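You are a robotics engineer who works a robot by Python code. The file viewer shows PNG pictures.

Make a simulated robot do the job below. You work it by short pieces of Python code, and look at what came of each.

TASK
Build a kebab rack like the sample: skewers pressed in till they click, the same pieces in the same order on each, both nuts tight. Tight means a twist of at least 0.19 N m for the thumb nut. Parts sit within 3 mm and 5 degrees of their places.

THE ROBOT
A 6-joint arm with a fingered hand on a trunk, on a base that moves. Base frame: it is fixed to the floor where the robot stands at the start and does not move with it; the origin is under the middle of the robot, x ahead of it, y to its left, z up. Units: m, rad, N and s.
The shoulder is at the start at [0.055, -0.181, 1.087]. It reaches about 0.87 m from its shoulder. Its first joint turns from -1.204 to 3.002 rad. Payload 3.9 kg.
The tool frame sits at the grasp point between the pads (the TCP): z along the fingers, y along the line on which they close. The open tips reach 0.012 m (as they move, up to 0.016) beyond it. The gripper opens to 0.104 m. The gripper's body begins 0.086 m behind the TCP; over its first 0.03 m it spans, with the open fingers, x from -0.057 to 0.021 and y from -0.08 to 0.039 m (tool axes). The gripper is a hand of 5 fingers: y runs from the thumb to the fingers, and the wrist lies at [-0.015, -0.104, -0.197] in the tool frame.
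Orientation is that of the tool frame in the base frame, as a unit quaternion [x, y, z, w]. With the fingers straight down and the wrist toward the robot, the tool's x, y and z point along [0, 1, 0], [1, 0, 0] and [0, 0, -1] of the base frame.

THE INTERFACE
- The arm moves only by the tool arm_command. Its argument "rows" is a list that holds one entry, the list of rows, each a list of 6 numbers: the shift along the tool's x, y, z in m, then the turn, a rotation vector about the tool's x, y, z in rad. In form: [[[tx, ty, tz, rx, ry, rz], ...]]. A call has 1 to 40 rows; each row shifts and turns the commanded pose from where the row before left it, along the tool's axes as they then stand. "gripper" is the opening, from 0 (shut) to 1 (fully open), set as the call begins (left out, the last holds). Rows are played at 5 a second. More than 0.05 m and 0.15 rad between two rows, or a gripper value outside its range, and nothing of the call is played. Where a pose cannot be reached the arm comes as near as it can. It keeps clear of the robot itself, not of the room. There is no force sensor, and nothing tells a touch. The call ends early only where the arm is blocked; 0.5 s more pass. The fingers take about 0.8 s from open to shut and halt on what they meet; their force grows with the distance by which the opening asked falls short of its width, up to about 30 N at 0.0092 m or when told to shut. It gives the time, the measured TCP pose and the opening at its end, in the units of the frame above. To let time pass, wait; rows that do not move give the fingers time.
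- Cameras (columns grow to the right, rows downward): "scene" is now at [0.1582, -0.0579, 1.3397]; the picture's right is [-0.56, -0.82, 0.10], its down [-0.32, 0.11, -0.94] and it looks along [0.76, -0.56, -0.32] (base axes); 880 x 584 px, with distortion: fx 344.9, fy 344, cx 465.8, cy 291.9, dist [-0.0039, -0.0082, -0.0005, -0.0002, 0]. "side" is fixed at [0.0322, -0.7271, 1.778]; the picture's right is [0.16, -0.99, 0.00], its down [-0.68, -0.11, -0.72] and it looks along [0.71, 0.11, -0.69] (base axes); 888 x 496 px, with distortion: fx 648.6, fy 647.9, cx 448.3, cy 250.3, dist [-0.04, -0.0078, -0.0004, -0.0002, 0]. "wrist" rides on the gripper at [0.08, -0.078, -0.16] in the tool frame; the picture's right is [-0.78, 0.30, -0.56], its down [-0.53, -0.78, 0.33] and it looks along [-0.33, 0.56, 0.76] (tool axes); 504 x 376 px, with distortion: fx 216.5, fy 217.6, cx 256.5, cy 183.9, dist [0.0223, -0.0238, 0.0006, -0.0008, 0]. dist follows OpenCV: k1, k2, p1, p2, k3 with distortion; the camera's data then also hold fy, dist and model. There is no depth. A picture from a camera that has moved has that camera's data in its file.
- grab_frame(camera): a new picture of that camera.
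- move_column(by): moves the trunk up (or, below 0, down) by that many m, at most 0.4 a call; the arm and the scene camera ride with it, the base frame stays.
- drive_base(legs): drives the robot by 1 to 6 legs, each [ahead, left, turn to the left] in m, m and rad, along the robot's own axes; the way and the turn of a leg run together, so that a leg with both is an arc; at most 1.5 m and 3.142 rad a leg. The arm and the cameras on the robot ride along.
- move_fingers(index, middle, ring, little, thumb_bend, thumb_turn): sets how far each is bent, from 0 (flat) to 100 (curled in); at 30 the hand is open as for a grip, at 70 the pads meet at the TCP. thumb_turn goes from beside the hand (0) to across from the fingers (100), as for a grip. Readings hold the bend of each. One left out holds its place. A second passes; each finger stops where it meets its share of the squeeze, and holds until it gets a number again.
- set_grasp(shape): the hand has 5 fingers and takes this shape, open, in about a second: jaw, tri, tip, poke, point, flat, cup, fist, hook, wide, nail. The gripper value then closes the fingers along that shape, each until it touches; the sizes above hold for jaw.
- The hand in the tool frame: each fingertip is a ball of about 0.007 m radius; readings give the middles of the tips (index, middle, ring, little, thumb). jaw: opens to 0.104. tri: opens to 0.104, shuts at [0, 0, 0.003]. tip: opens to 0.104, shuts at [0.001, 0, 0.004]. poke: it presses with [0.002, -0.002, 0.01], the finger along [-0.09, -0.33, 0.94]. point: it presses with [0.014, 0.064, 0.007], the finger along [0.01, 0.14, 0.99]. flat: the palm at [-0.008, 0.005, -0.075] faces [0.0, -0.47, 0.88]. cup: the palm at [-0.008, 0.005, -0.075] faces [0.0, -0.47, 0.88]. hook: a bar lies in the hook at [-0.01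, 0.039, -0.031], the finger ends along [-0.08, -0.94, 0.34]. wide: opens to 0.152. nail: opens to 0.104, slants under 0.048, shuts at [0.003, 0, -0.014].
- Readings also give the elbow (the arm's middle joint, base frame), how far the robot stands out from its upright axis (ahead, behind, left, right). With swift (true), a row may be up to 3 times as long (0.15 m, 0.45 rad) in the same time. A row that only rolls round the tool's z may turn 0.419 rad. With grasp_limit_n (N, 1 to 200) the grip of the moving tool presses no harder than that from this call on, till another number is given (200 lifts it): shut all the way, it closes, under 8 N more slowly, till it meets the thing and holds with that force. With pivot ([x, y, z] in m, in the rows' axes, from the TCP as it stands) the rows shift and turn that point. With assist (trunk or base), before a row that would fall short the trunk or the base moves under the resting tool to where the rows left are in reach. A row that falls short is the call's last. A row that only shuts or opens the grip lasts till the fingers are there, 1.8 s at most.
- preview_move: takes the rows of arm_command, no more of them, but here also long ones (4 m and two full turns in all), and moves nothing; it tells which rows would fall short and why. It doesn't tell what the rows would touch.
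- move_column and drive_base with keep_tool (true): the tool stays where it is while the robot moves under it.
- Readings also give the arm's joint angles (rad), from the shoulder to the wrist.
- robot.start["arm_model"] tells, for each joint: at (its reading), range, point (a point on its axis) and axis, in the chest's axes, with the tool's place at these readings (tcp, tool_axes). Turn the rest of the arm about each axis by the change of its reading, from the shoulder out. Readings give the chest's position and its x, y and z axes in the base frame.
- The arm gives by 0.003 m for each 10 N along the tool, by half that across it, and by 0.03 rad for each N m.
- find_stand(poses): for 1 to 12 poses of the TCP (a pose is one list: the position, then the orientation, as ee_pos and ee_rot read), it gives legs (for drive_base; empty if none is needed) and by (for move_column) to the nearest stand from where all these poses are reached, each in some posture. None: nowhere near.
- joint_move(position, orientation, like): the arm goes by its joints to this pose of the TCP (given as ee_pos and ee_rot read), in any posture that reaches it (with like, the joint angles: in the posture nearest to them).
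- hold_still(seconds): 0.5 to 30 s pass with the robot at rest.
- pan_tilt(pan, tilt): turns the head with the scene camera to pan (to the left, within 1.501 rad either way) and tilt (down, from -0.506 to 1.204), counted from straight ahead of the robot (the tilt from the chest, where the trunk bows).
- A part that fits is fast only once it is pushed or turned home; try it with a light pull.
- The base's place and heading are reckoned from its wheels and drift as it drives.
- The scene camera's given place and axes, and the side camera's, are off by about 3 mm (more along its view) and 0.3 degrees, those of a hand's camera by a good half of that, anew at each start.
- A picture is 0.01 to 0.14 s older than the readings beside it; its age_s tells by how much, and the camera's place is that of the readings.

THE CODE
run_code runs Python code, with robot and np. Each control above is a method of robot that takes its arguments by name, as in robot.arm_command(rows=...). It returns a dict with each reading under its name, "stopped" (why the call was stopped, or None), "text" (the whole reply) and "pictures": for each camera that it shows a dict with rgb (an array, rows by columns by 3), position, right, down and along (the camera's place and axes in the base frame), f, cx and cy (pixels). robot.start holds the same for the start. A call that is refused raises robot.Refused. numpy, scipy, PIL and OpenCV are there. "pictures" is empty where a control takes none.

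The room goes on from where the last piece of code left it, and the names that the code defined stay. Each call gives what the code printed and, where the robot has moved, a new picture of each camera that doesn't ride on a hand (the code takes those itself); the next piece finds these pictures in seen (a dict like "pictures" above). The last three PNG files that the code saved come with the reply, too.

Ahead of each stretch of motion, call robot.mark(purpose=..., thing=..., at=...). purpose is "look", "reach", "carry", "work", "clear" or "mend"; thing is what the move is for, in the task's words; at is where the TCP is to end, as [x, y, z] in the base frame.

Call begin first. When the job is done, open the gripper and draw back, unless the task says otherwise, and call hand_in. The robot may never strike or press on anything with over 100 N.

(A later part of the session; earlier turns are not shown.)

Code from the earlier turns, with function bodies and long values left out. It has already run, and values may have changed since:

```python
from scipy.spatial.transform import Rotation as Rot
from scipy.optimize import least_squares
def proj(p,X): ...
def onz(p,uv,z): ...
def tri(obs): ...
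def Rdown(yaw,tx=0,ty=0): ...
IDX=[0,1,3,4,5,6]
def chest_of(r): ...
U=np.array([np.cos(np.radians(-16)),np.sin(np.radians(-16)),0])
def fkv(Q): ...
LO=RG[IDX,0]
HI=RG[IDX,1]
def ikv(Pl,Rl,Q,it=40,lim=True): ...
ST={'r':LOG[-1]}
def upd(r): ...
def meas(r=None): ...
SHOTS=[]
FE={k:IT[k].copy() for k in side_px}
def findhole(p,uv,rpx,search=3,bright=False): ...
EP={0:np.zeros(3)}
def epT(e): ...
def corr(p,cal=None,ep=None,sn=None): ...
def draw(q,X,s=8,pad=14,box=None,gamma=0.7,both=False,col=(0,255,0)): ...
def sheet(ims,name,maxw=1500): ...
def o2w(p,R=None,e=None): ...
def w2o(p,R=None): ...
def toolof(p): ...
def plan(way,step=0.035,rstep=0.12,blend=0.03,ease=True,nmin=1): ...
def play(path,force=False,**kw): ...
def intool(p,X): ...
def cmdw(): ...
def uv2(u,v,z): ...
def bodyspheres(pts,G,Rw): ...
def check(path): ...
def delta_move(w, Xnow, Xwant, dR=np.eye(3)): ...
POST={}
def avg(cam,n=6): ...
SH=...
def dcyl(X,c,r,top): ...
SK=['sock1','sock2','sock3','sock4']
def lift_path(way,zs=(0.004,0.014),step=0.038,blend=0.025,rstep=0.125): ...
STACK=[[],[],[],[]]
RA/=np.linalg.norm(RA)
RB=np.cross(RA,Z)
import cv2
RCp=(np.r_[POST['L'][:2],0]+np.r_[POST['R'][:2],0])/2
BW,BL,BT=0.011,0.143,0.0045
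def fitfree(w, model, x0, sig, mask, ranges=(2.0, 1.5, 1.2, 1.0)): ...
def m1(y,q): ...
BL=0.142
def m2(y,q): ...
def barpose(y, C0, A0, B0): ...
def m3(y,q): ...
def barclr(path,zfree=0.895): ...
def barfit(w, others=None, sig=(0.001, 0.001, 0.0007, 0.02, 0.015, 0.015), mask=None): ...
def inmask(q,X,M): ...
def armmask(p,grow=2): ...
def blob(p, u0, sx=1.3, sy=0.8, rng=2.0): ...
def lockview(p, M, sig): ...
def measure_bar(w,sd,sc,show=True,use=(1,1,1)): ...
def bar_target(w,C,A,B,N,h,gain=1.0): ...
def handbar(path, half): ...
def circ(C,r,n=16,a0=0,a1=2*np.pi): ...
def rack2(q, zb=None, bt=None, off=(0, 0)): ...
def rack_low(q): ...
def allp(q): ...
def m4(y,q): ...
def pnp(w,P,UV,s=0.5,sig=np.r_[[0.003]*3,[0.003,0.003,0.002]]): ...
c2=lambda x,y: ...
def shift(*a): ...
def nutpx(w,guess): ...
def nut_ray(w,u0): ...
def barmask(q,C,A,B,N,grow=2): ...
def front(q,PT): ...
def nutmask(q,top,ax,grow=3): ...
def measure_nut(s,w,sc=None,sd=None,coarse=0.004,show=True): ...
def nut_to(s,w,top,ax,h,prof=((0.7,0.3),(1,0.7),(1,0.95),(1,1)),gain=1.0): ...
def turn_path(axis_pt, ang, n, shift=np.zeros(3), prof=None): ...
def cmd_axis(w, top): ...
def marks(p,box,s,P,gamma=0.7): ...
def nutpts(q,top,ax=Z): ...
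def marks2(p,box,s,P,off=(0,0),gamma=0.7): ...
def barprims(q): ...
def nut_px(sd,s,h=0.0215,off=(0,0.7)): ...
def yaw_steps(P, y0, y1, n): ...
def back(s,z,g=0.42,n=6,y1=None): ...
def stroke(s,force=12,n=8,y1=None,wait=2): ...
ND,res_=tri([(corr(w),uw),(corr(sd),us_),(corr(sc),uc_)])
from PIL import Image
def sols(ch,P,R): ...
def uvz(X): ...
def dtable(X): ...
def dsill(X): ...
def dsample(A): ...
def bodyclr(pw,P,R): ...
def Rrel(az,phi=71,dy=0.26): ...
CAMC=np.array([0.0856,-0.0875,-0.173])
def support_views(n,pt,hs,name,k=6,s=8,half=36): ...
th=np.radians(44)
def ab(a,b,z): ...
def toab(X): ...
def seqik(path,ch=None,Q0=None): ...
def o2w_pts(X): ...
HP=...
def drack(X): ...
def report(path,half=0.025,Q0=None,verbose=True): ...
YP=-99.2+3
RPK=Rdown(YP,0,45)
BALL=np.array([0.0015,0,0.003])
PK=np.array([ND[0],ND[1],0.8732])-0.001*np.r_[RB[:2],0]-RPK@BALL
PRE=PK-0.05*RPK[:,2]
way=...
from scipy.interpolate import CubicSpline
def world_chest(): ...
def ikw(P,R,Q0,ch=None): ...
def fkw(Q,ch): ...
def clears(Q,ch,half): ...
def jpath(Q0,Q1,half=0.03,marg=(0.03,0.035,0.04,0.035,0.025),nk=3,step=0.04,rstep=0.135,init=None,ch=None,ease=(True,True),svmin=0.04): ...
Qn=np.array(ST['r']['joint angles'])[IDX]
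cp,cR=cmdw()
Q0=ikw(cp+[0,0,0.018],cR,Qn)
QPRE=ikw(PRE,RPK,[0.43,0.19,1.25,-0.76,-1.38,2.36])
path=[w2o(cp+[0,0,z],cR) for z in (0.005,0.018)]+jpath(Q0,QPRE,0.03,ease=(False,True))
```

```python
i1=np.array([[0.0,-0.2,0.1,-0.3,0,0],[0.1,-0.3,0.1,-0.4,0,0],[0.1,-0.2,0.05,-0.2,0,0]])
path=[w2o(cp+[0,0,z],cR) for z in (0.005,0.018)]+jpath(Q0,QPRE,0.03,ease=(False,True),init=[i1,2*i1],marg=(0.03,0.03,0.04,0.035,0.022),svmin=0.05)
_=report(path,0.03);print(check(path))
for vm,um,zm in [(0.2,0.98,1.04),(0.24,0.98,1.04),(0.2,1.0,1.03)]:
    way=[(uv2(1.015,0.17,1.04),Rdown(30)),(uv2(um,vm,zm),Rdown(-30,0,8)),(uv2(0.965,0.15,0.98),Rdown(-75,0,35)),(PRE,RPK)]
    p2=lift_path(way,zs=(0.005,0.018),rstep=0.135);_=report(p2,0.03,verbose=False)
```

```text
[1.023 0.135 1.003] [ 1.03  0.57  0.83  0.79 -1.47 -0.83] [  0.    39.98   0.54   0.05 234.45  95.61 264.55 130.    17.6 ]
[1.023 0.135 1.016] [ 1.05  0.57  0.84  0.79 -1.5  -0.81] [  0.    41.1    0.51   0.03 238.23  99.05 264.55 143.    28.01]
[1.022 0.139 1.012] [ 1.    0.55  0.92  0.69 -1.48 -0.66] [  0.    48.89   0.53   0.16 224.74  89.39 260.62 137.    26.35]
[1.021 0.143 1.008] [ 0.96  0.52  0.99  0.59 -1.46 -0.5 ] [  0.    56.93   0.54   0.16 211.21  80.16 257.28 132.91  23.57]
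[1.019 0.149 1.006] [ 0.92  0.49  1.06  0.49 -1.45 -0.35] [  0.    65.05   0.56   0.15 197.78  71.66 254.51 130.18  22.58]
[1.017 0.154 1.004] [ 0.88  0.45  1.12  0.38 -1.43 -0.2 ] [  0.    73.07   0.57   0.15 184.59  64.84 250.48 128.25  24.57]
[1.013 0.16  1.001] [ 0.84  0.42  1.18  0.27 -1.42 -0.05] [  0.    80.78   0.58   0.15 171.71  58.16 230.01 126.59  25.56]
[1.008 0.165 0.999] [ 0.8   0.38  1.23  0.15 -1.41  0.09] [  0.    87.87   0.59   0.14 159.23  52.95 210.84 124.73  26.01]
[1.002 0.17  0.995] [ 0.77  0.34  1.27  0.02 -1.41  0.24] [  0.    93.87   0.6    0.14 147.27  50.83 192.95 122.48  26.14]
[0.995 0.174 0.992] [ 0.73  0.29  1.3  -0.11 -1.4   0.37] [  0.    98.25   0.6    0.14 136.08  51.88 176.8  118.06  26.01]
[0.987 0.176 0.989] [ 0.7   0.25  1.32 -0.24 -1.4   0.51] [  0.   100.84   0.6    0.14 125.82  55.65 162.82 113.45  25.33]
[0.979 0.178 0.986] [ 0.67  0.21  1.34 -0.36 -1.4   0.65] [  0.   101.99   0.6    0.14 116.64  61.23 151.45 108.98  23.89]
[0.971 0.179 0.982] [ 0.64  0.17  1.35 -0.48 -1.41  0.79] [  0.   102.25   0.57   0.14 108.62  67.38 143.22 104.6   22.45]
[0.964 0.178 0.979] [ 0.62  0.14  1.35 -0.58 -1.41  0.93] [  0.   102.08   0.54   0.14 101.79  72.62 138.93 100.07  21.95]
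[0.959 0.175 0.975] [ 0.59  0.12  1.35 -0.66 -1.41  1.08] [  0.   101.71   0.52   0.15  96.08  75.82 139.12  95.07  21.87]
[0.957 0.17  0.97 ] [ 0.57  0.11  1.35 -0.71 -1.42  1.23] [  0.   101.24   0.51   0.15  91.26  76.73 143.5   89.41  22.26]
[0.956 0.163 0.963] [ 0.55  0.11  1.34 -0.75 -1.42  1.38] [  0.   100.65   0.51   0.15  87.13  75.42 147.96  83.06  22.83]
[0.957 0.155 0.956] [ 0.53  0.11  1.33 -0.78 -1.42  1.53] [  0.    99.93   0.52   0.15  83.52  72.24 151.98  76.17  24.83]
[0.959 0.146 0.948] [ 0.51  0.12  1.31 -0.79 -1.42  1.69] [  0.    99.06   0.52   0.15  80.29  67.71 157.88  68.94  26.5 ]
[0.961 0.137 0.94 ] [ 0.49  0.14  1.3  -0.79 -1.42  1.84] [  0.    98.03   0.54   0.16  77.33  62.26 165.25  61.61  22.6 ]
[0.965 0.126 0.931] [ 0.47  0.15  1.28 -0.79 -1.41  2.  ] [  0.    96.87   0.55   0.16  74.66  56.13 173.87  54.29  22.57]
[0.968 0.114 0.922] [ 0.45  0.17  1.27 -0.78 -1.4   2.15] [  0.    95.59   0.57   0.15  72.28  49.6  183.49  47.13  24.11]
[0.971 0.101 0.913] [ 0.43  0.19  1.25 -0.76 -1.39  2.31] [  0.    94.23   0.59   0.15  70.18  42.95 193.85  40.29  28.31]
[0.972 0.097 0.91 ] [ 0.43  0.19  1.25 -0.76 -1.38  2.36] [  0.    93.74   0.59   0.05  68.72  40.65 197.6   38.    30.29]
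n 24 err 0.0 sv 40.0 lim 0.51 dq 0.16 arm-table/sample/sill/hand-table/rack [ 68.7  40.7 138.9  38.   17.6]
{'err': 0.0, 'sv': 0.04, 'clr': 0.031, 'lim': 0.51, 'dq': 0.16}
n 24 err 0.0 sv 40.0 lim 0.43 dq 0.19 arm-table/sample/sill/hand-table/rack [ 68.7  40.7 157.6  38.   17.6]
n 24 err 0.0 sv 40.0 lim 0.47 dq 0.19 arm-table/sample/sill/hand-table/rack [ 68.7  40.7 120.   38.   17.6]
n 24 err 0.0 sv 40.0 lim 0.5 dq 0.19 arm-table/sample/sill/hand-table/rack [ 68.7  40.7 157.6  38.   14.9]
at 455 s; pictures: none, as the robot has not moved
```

```python
robot.mark(purpose='mend',thing='thumb nut that fell upside down on the rack base',at=[round(float(a),4) for a in w2o(PK)])
play(path)
r=upd(robot.set_grasp(shape='tip'));print(r['fingertips'],r['gripper_width'],o2w(meas()[0]))
w=avg('wrist',4);sc=avg('scene',4);sd=avg('side',4)
def ndpts(c,n=24):
    a=np.linspace(0,2*np.pi,n,endpoint=False);o=[]
    for r_,dz in((0.003,0),(0.0074,0),(0.0128,-0.004),(0.0128,-0.013)): o.append(np.c_[c[0]+r_*np.cos(a),c[1]+r_*np.sin(a),np.full(n,c[2]+dz)][::(3 if r_<0.005 else 1)])
    return np.vstack(o)
uv=proj(corr(w),ND)[0];print(uv,intool(w,ND))
Image.fromarray(w['rgb']).resize((1512,1128),Image.LANCZOS).save('w.png')
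Image.fromarray(draw(corr(w),ndpts(ND),s=12,pad=20,both=True,gamma=0.55)).save('a.png')
```

```text
t=460.6 rows=24 {'err': 0.0, 'sv': 0.04, 'clr': 0.031, 'lim': 0.51, 'dq': 0.16} world [ 0.9589 -0.1732  0.9092] err mm [-1.9  1.8 -0.4] mrad [-2.  3.  3.] w 0.0424
[[-0.0005, 0.0546, 0.0048], [-0.0092, -0.0029, -0.0424], [-0.0247, -0.0065, -0.0556], [-0.036, -0.0082, -0.0626], [-0.0007, -0.058, 0.0019]] 0.0941 [ 0.9593 -0.1728  0.9088]
[219.6906 229.1073] [0.0087 0.0012 0.0512]
at 464 s; pictures: scene, side, w.png, a.png
```

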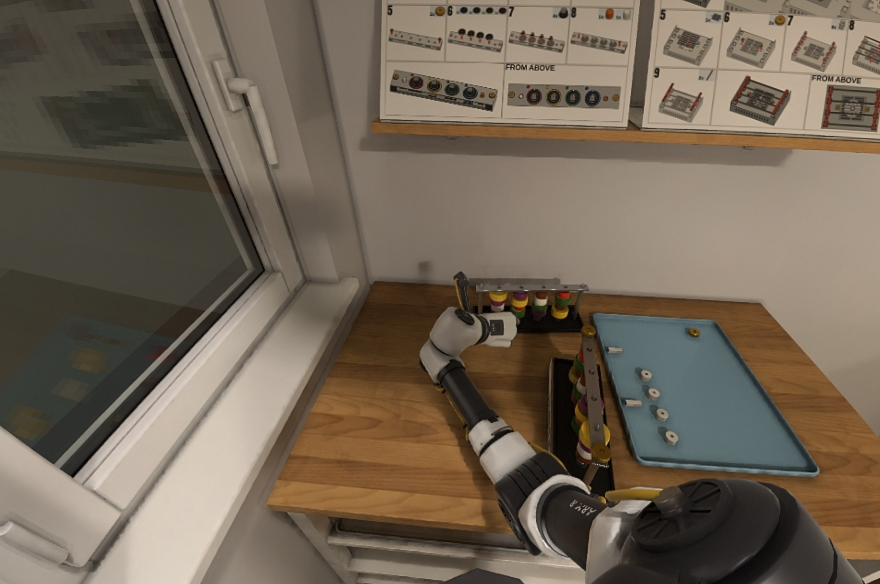

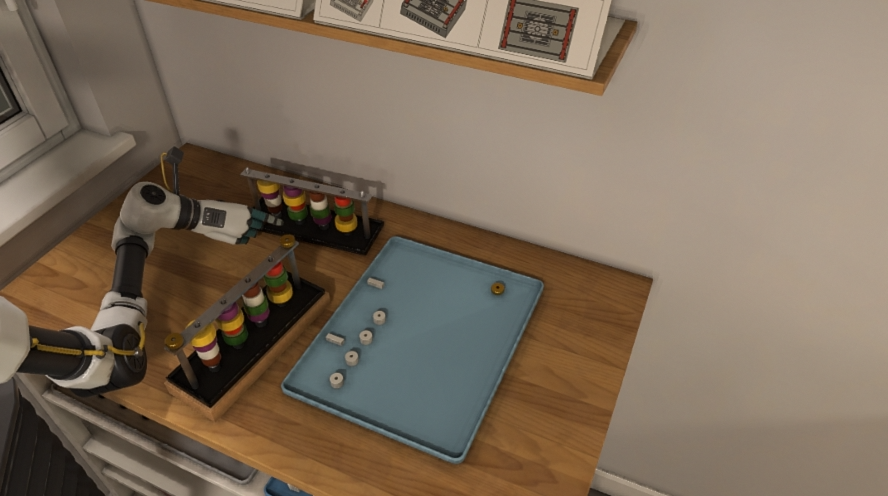

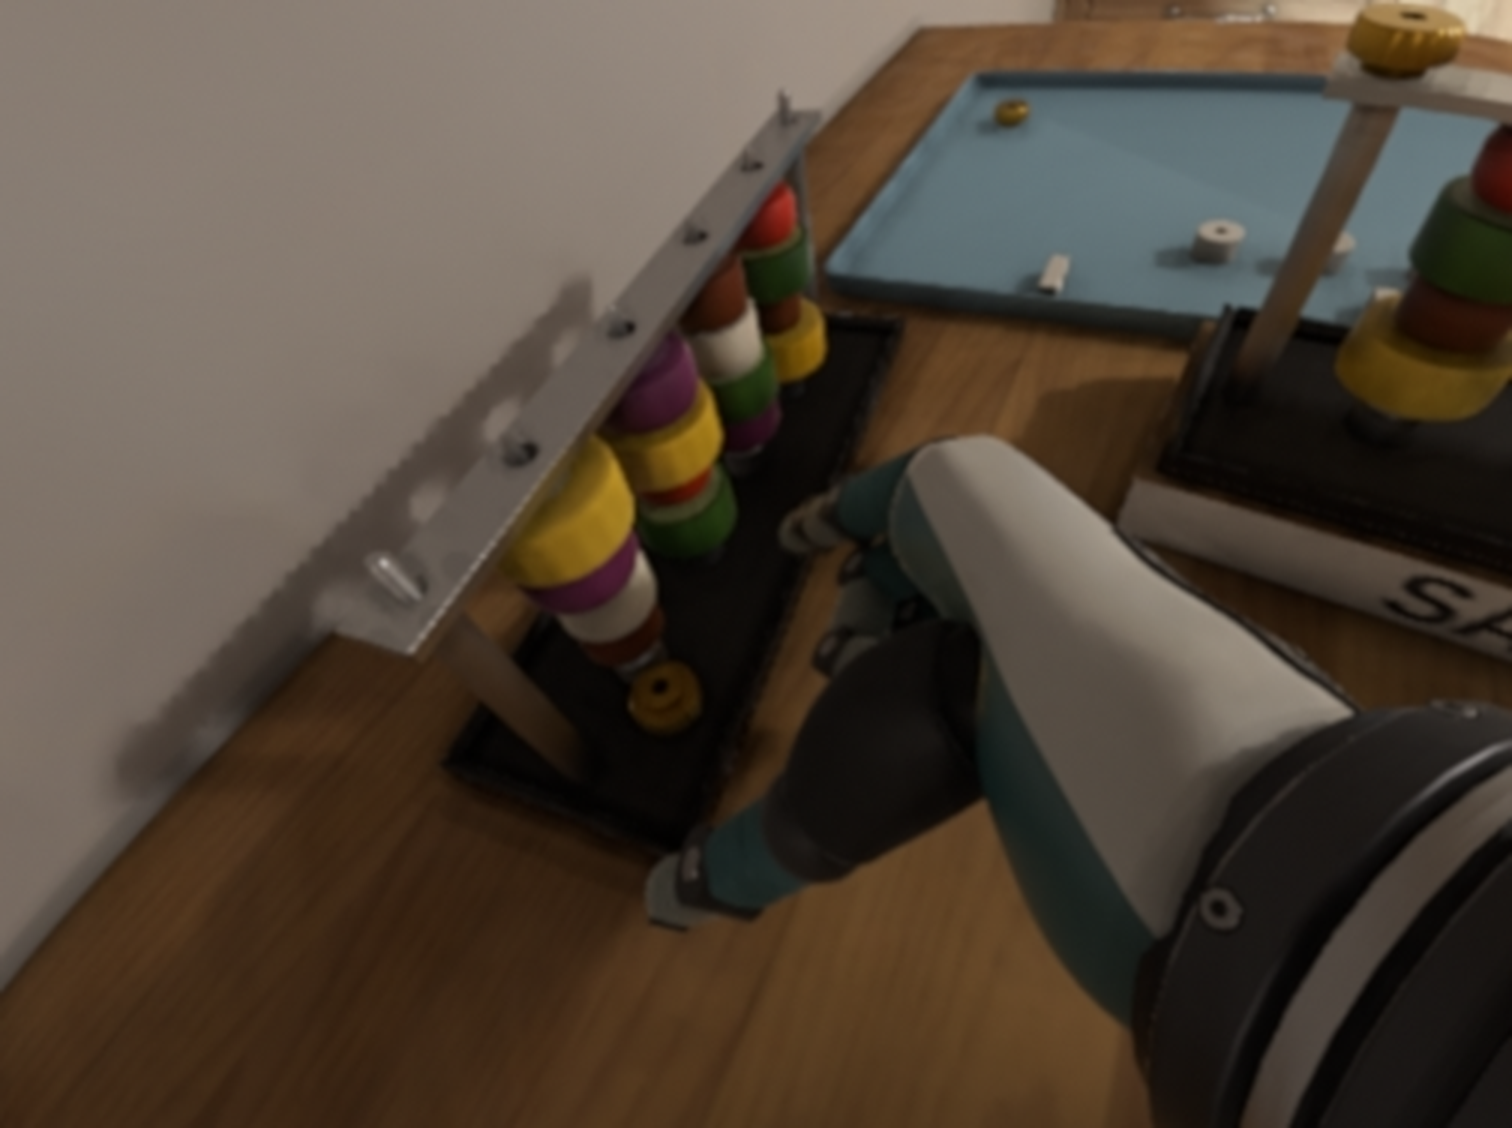

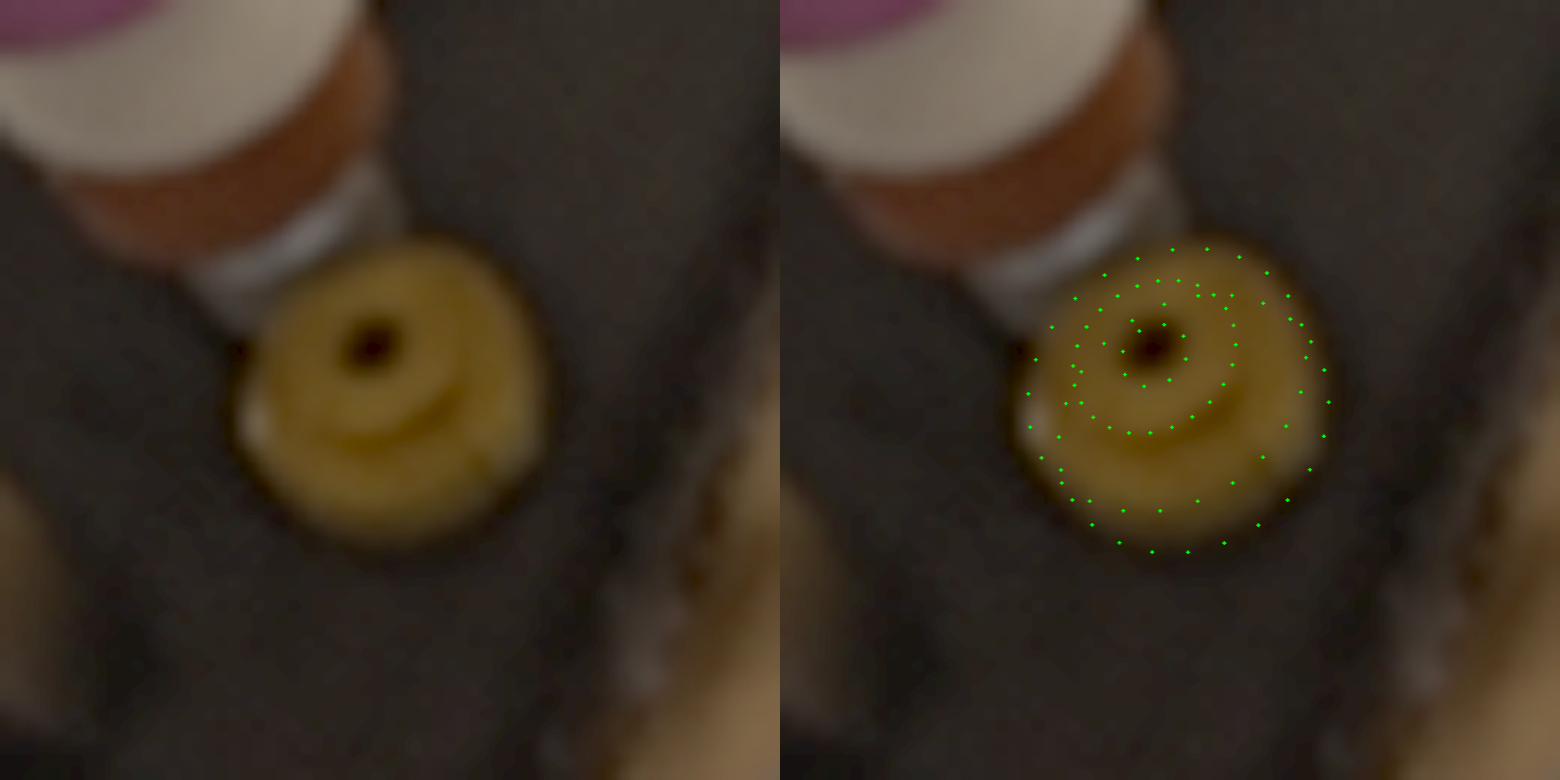

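```python
W_PRE=w
w52=[p for p in SHOTS if p['cam']=='wrist' and p['i']<w['i']][-1];print(w52['i'],w['i'])
h1=findhole(w,proj(corr(w),ND)[0],0.0027*w['f']/0.22,2);h0=findhole(w52,proj(corr(w52),ND)[0],0.0027*w['f']/0.28,2);print(h0,h1)
X,e=tri([(corr(w),h1[0]),(corr(w52),h0[0])]);print(X,toab(X),e,toab(onz(corr(w),h1[0],0.8781)))
```

```text
458 459
(array([191.6802, 271.0271]), np.float64(0.8751978334502215), np.float64(0.043606681824819714)) (array([219.4936, 228.5059]), np.float64(0.9390604134832119), np.float64(0.04342339360381405))
[ 1.0012 -0.1805  0.8767] [ 0.0959 -0.0166  0.8767] [array([-0.13,  0.  ]), array([-0.11,  0.06])] [ 0.0964 -0.0174  0.8781]
at 464 s; pictures: none, as the robot has not moved
```

```python
ND=ab(0.0962,-0.017,0.8775)
BALL=np.array([-0.0005,-0.0005,0.003])
PK=np.array([ND[0],ND[1],ND[2]-0.013+0.0080])-0.001*np.r_[RB[:2],0]-RPK@BALL
tgtp=PK-0.010*RPK[:,2]
path=plan([w2o(tgtp,RPK)],step=0.014)
_=report(path,0.026)
play(path,force=True,gripper=0.34)
print(ST['r']['fingertips'])
w=avg('wrist',4)
def ballpts(w,rs=(0.0072,0.0082)):
    tp,tR=toolof(w);q=corr(w);o=[]
    for f,r_ in zip([w['read']['fingertips'][0],w['read']['fingertips'][4]],rs):
        c=tp+tR@np.array(f);v=c-q['position'];v/=np.linalg.norm(v);e1=np.cross(v,[0,0,1]);e1/=np.linalg.norm(e1);e2=np.cross(v,e1)
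        o+=[c+r_*(np.cos(a)*e1+np.sin(a)*e2) for a in np.linspace(0,6.28,16)]
    return np.array(o)
h=findhole(w,proj(corr(w),ND)[0],0.0027*w['f']/0.2,3);print(h,toab(onz(corr(w),h[0],ND[2])))
tp,tR=toolof(w);print('tips',toab(tp+np.array(w['read']['fingertips'])[[0,4]]@tR.T))
Image.fromarray(draw(corr(w),np.vstack([ndpts(ND),ballpts(w)]),s=9,pad=22,both=True,gamma=0.55)).save('a.png')
```

```text
[0.975 0.097 0.906] [ 0.43  0.2   1.22 -0.75 -1.37  2.37] [  0.    92.62   0.6    0.04  68.26  41.03 197.36  34.74  25.8 ]
[0.983 0.098 0.899] [ 0.46  0.2   1.16 -0.76 -1.34  2.39] [  0.    89.65   0.6    0.06  68.37  41.17 197.02  27.48  19.6 ]
[0.991 0.099 0.892] [ 0.48  0.2   1.1  -0.76 -1.31  2.42] [  0.    86.25   0.59   0.06  68.8   41.84 196.73  20.23  13.25]
[0.999 0.1   0.885] [ 0.51  0.21  1.03 -0.77 -1.27  2.44] [  0.    82.35   0.56   0.07  63.65  43.11 196.5   12.97   6.74]
[1.002 0.101 0.882] [ 0.52  0.21  1.   -0.77 -1.26  2.45] [  0.    80.85   0.55   0.02  60.92  43.71 196.44  10.43   5.62]
n 5 err 0.0 sv 81.0 lim 0.55 dq 0.07 arm-table/sample/sill/hand-table/rack [ 60.9  41.  196.4  10.4   5.6]
t=467.4 rows=5 {'err': 0.0, 'sv': 0.081, 'clr': 0.003, 'lim': 0.55, 'dq': 0.07} world [ 0.9897 -0.1781  0.8813] err mm [-1.4  1.5 -0.7] mrad [-3.  3.  4.] w 0.0381
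[[0.0003, 0.0227, 0.0041], [-0.0096, -0.0034, -0.0478], [-0.0256, -0.0074, -0.0563], [-0.0356, -0.0078, -0.0625], [-0.0002, -0.026, 0.0019]]
(array([241.0135, 224.4759]), np.float64(1.0385264815545356), np.float64(0.04183542821839243)) [ 0.0946 -0.0168  0.8775]
tips [[ 0.071  -0.0234  0.8781]
 [ 0.1195 -0.028   0.8791]]
at 467 s; pictures: scene, side, a.png
```

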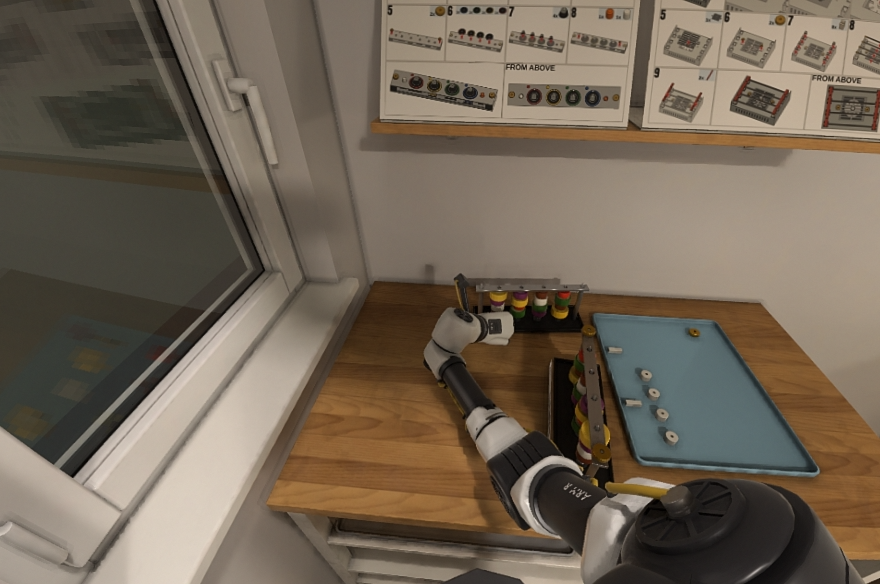

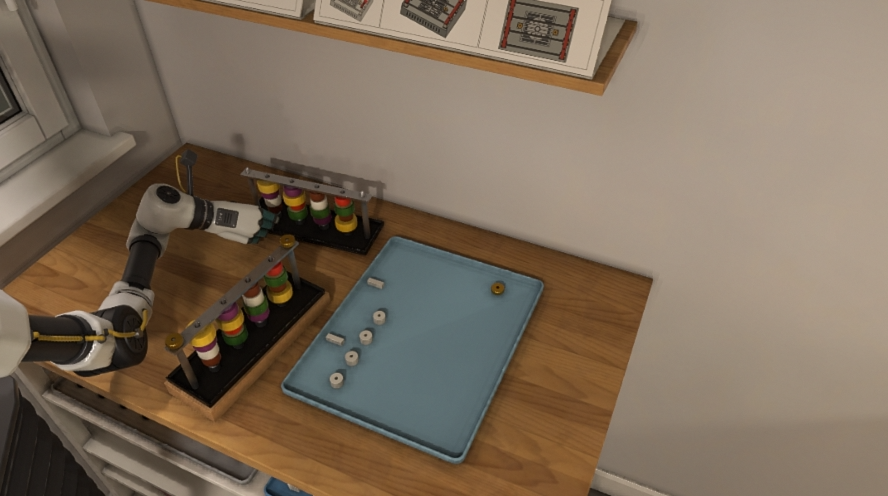

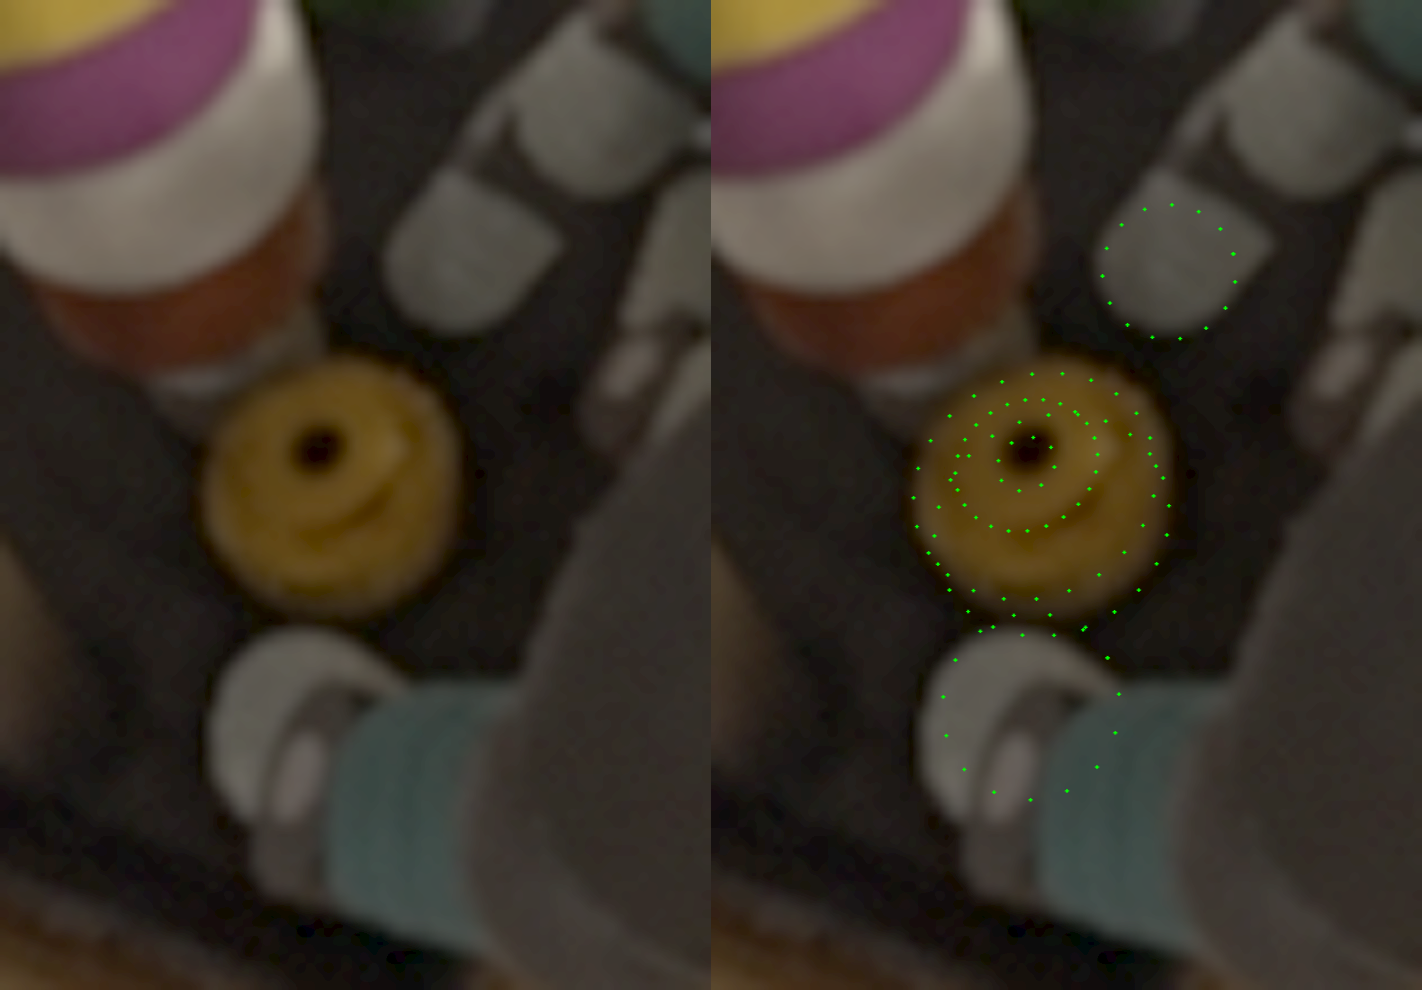

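```python
tp,tR=toolof(w);mid=tp+tR@np.array([0.0001,-0.0008,0.003])
want=onz(corr(w),h[0],ND[2])-0.0012*np.r_[RB[:2],0];want[2]=0.8716
dR=Rot.from_euler('z',-5.5,degrees=True).as_matrix()
P1,R1=delta_move(w,mid,want,dR);cp,cR=cmdw()
path=[w2o(cp+(P1-cp)*np.array([0.55,0.55,0.3]),Rot.from_euler('z',-3.5,degrees=True).as_matrix()@cR),w2o(P1+[0,0,0.002],R1),w2o(P1,R1)]
_=report(path,0.024)
play(path,force=True)
print(ST['r']['fingertips'])
w=avg('wrist',4)
h=findhole(w,proj(corr(w),ND)[0],0.0027*w['f']/0.2,4);NDn=onz(corr(w),h[0],ND[2]);print(h,toab(NDn))
tp,tR=toolof(w);print('tips',toab(tp+np.array(w['read']['fingertips'])[[0,4]]@tR.T))
Image.fromarray(draw(corr(w),np.vstack([ndpts(NDn),ballpts(w)]),s=9,pad=22,both=True,gamma=0.55)).save('a.png')
```

```text
[1.006 0.101 0.88 ] [ 0.57  0.19  0.91 -0.8  -1.28  2.52] [  0.    75.64   0.49   0.11  57.41  52.52 187.54   8.32   4.07]
[1.01  0.102 0.877] [ 0.61  0.19  0.84 -0.82 -1.28  2.56] [  0.    70.76   0.44   0.07  53.64  58.72 182.68   5.38   2.03]
[1.01  0.102 0.875] [ 0.61  0.19  0.83 -0.83 -1.28  2.57] [  0.    70.18   0.44   0.01  51.55  58.95 182.86   3.38   2.03]
n 3 err 0.0 sv 70.0 lim 0.44 dq 0.11 arm-table/sample/sill/hand-table/rack [ 51.6  52.5 182.7   3.4   2. ]
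t=468.5 rows=3 {'err': 0.0, 'sv': 0.07, 'clr': -0.004, 'lim': 0.44, 'dq': 0.11} world [ 0.9974 -0.1772  0.8772] err mm [-1.1  3.2  2.2] mrad [ 1. -3.  2.] w 0.0347
[[0.0014, 0.0242, 0.0043], [-0.0092, -0.0046, -0.0469], [-0.0243, -0.0067, -0.0554], [-0.036, -0.0076, -0.0621], [0.0016, -0.0258, 0.0031]]
(array([246.4387, 222.3908]), np.float64(0.9799966876976577), np.float64(0.04617452525799154)) [ 0.0961 -0.0158  0.8775]
tips [[ 0.0727 -0.0178  0.8743]
 [ 0.1226 -0.0165  0.8754]]
at 468 s; pictures: scene, side, a.png
```

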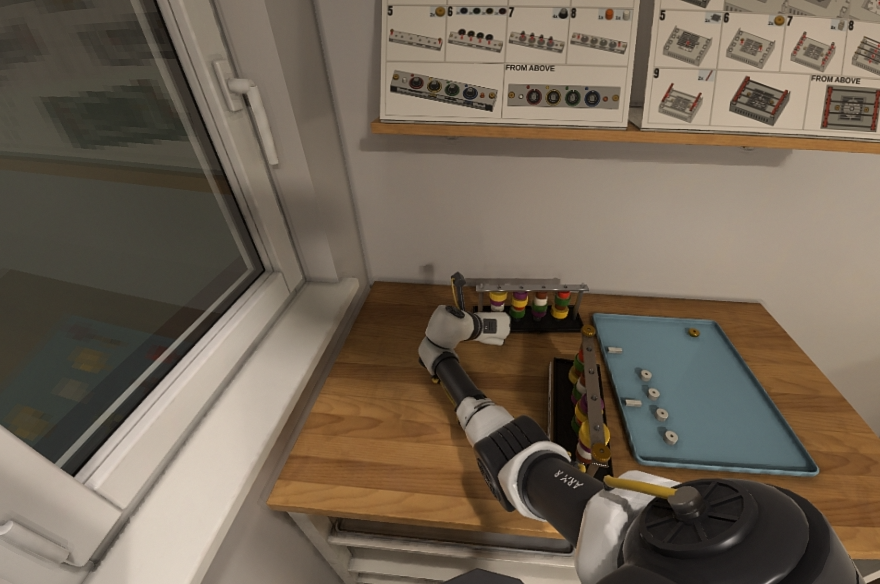

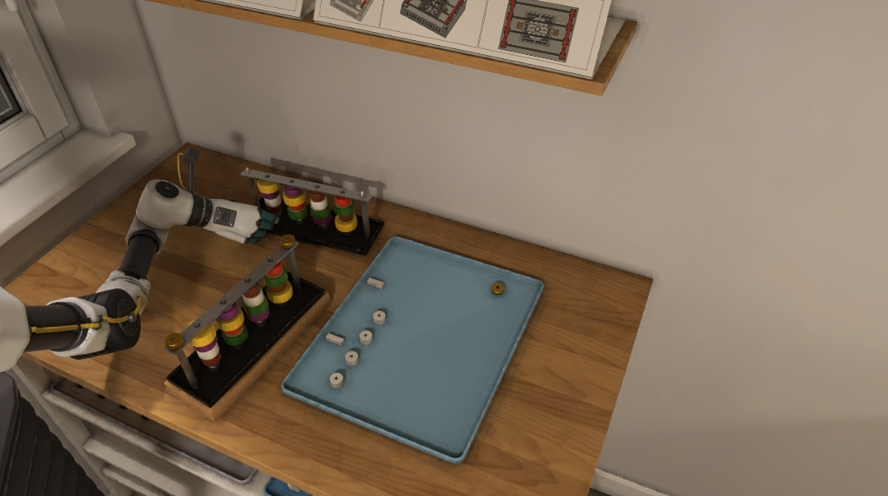

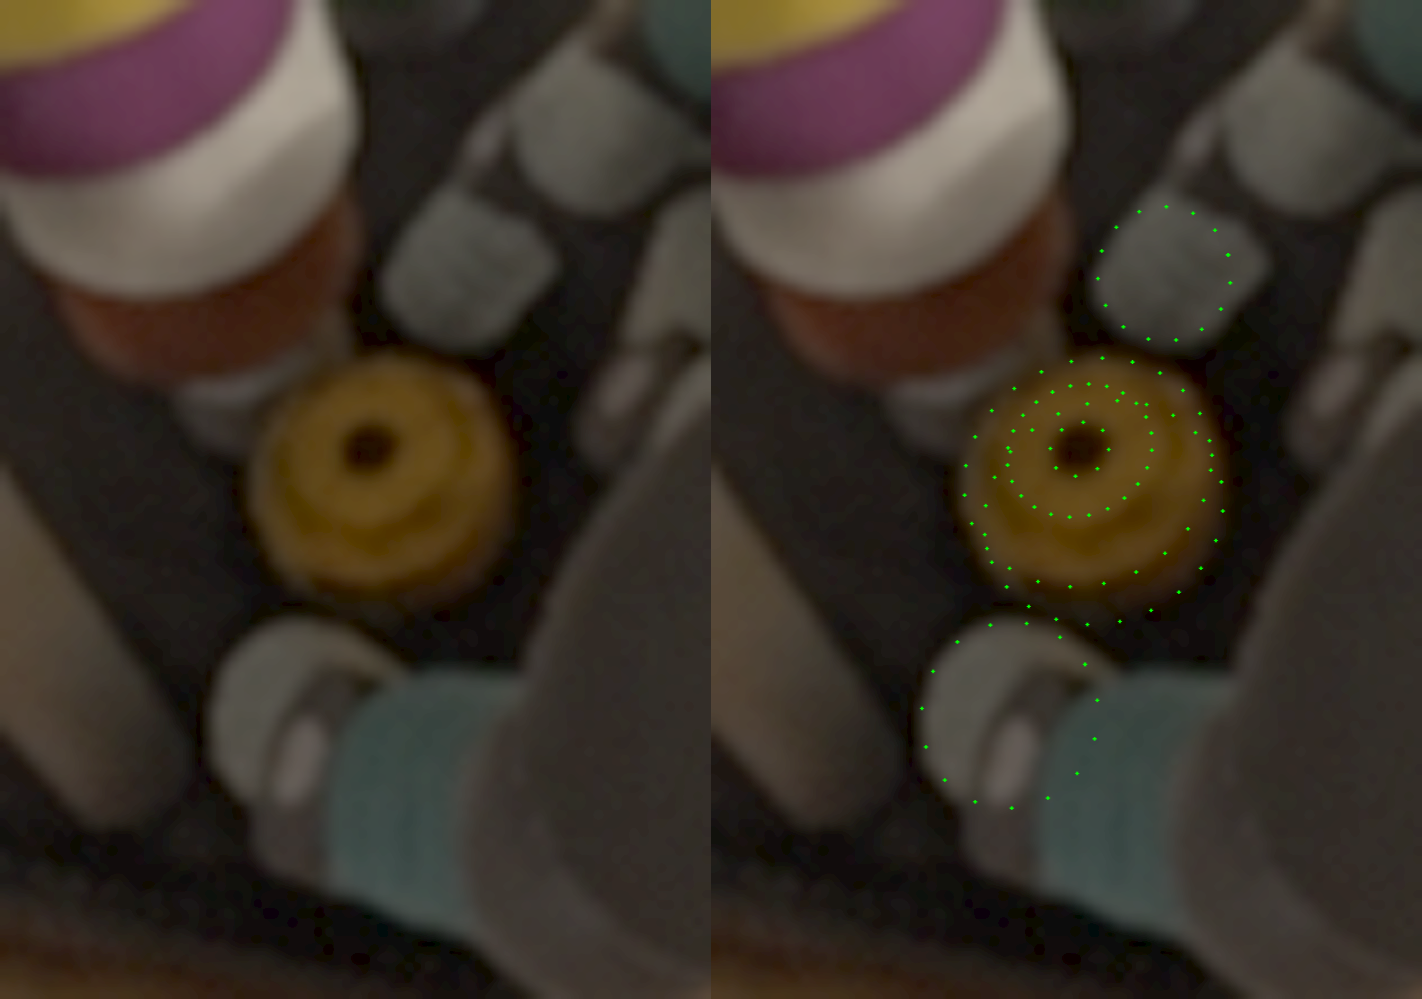

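```python
w1=w;h1=h[0].copy();cp,cR=cmdw()
play([w2o(cp+[0,0,-0.0016]-0.0008*np.r_[RA[:2],0],cR)],force=True)
w=avg('wrist',4);h=findhole(w,h1,0.0027*w['f']/0.2,4);print(h[0]-h1,w['read']['fingertips'])
q=corr(w);print('px per mm down of hand',proj(q,NDn+[0,0,0.001])[0]-proj(q,NDn)[0],'per mm right',proj(q,NDn+0.001*RA)[0]-proj(q,NDn)[0])
def relmotion(wa,wb,X,half=7):
    # hand motion between two close wrist pictures from patches round known points
    qa=corr(wa);ga=wa['rgbf'].mean(2).astype(np.float32);gb=wb['rgbf'].mean(2).astype(np.float32);ua=proj(qa,X).astype(np.float32)
    ga8=np.clip((ga/ga.mean()*0.3)**0.6*255,0,255).astype(np.uint8);gb8=np.clip((gb/gb.mean()*0.3)**0.6*255,0,255).astype(np.uint8)
    ub,st,er=cv2.calcOpticalFlowPyrLK(ga8,gb8,ua.reshape(-1,1,2),None,winSize=(2*half+1,2*half+1),maxLevel=1,criteria=(3,60,1e-3));ub=ub.reshape(-1,2);tp,tR=toolof(wa)
    def f(x):
        Xm=(X-tp-x[:3])@Rot.from_rotvec(x[3:]).as_matrix()+tp
        return np.r_[(proj(qa,Xm)-ub).ravel()/0.08,x[3:]/0.02]
    r=least_squares(f,np.zeros(6),loss='soft_l1',x_scale=1e-3);return r.x*1e3,(ub-ua).round(2),r.fun[:-3].round(1)
XF=np.array([NDn]+[ab(a,0,0.975) for a in(0.084,0.028,-0.028)]+[ab(0.128,0,0.982),ab(0.14,-0.0125,0.975),ab(0.152,-0.045,0.868),ab(0.152,0.045,0.868),ab(-0.152,-0.045,0.868)])
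print(*relmotion(w1,w,XF),sep='\n')
Image.fromarray(marks(w,(90,40,330,320),4,XF,0.55)).save('a.png')
```

```text
t=469.2 rows=1 {'err': 0.0, 'sv': 0.069, 'clr': -0.006, 'lim': 0.43, 'dq': 0.04} world [ 0.9962 -0.1779  0.8755] err mm [-2.2  3.3  2.1] mrad [ 1. -3.  2.] w 0.0367
[0.1024 0.0647] [[0.0014, 0.0242, 0.0043], [-0.0092, -0.0046, -0.0469], [-0.0243, -0.0067, -0.0554], [-0.036, -0.0076, -0.0621], [0.0016, -0.0258, 0.0031]]
px per mm down of hand [-0.2155 -0.5271] per mm right [-0.3176  0.9926]
[ 0.0221 -0.4516 -0.3814  0.964  -5.2231  1.4937]
[[-0.27  0.22]
 [-1.12  0.11]
 [-0.74 -0.22]
 [-0.54 -0.28]
 [-1.81  0.54]
 [-1.87  1.06]
 [-0.1   0.63]
 [ 0.03  0.25]
 [ 0.29 -0.28]]
[ 1.9  0.5 -0.3  0.8 -0.3  1.1  0.3 -0.6  0.1  0.2  0.3 -4.7 -0.6 -0.4 -1.8  2.1  0.4 -2. ]
at 469 s; pictures: scene, side, a.png
```

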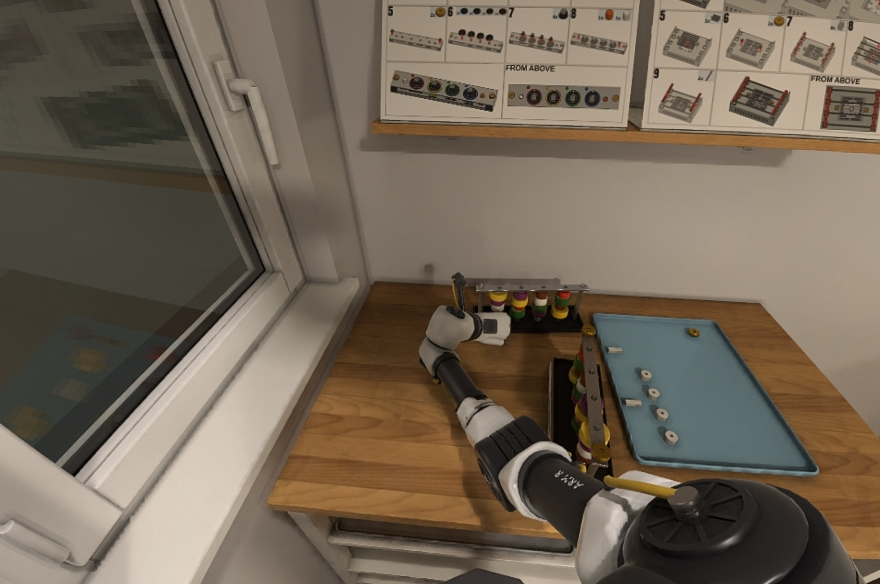

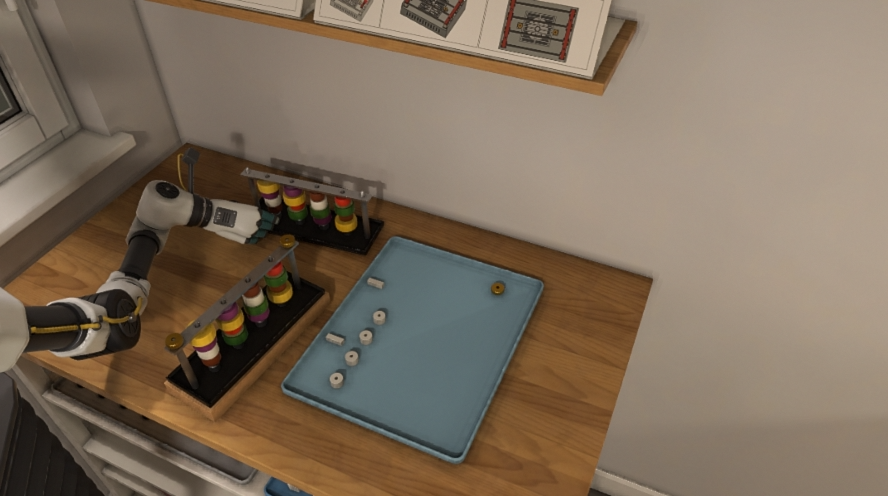

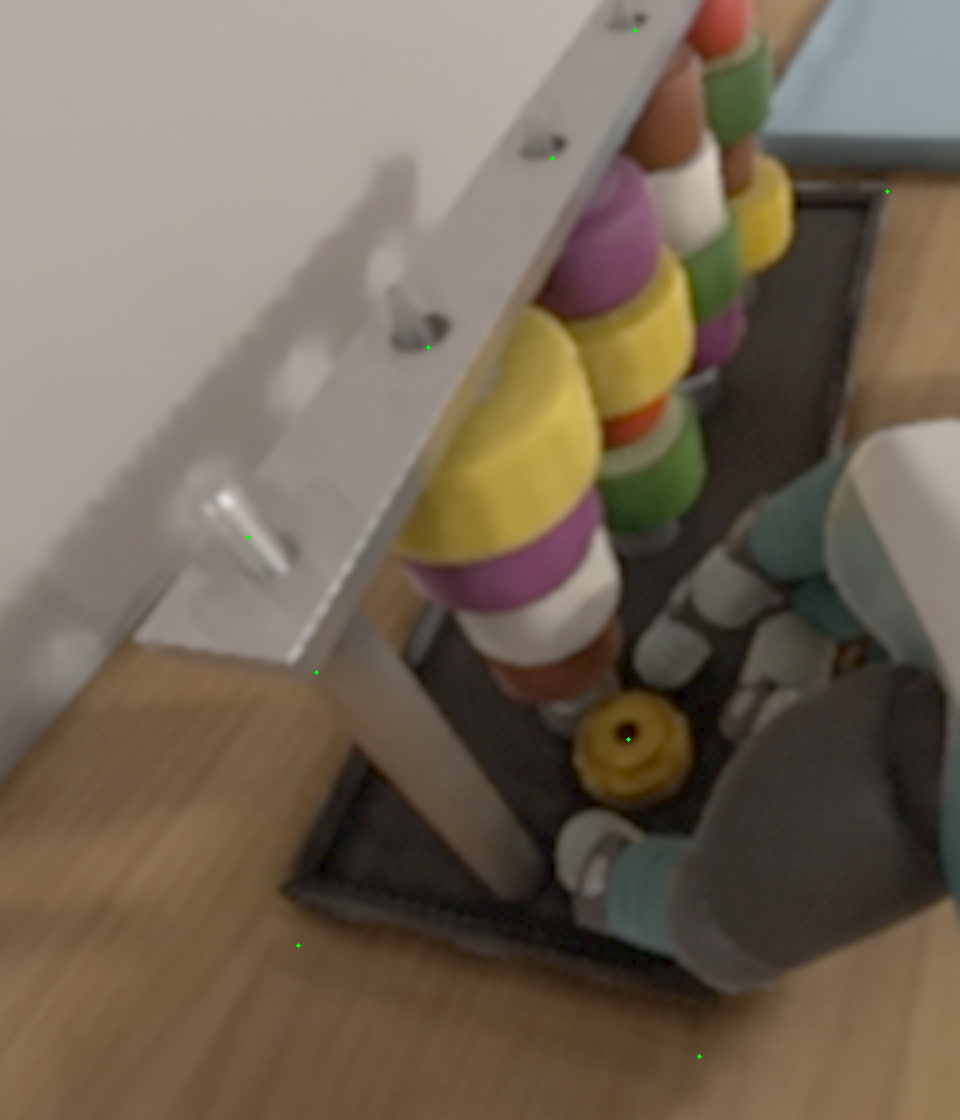

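```python
cp,cR=cmdw();w2=w
play([w2o(cp+[0,0,0.0012],cR)]*4,force=True,gripper=0.0,grasp_limit_n=7)
w=avg('wrist',4);h=findhole(w,h1,0.0027*w['f']/0.2,4);print(h,w['read']['fingertips'],w['read']['bend'])
NDn=onz(corr(w),h[0],ND[2]);tp,tR=toolof(w);print(toab(NDn),'tips',toab(tp+np.array(w['read']['fingertips'])[[0,4]]@tR.T))
print(relmotion(w2,w,XF[1:])[0])
Image.fromarray(draw(corr(w),np.vstack([ndpts(NDn),ballpts(w)]),s=9,pad=22,both=True,gamma=0.55)).save('a.png')
```

```text
t=470.5 rows=4 {'err': 0.0, 'sv': 0.069, 'clr': -0.004, 'lim': 0.43, 'dq': 0.04} world [ 0.9974 -0.181   0.877 ] err mm [-1.   0.2  2.4] mrad [-6. -2.  2.] w 0.0177
(array([246.061 , 224.1244]), np.float64(0.9338852564862776), np.float64(0.05148263151111563)) [[-0.0014, 0.0171, 0.0043], [-0.0092, -0.0042, -0.048], [-0.0254, -0.0068, -0.0561], [-0.036, -0.0076, -0.0621], [0.0006, -0.0184, 0.0029]] [61.0, 93.0, 95.0, 96.0, 62.0, 100.0]
[ 0.0925 -0.0161  0.8775] tips [[ 0.0747 -0.0198  0.8728]
 [ 0.1102 -0.0178  0.8751]]
[-1.5281 -1.6884  1.7176 -2.877   6.6041  0.3017]
at 470 s; pictures: scene, side, a.png
```

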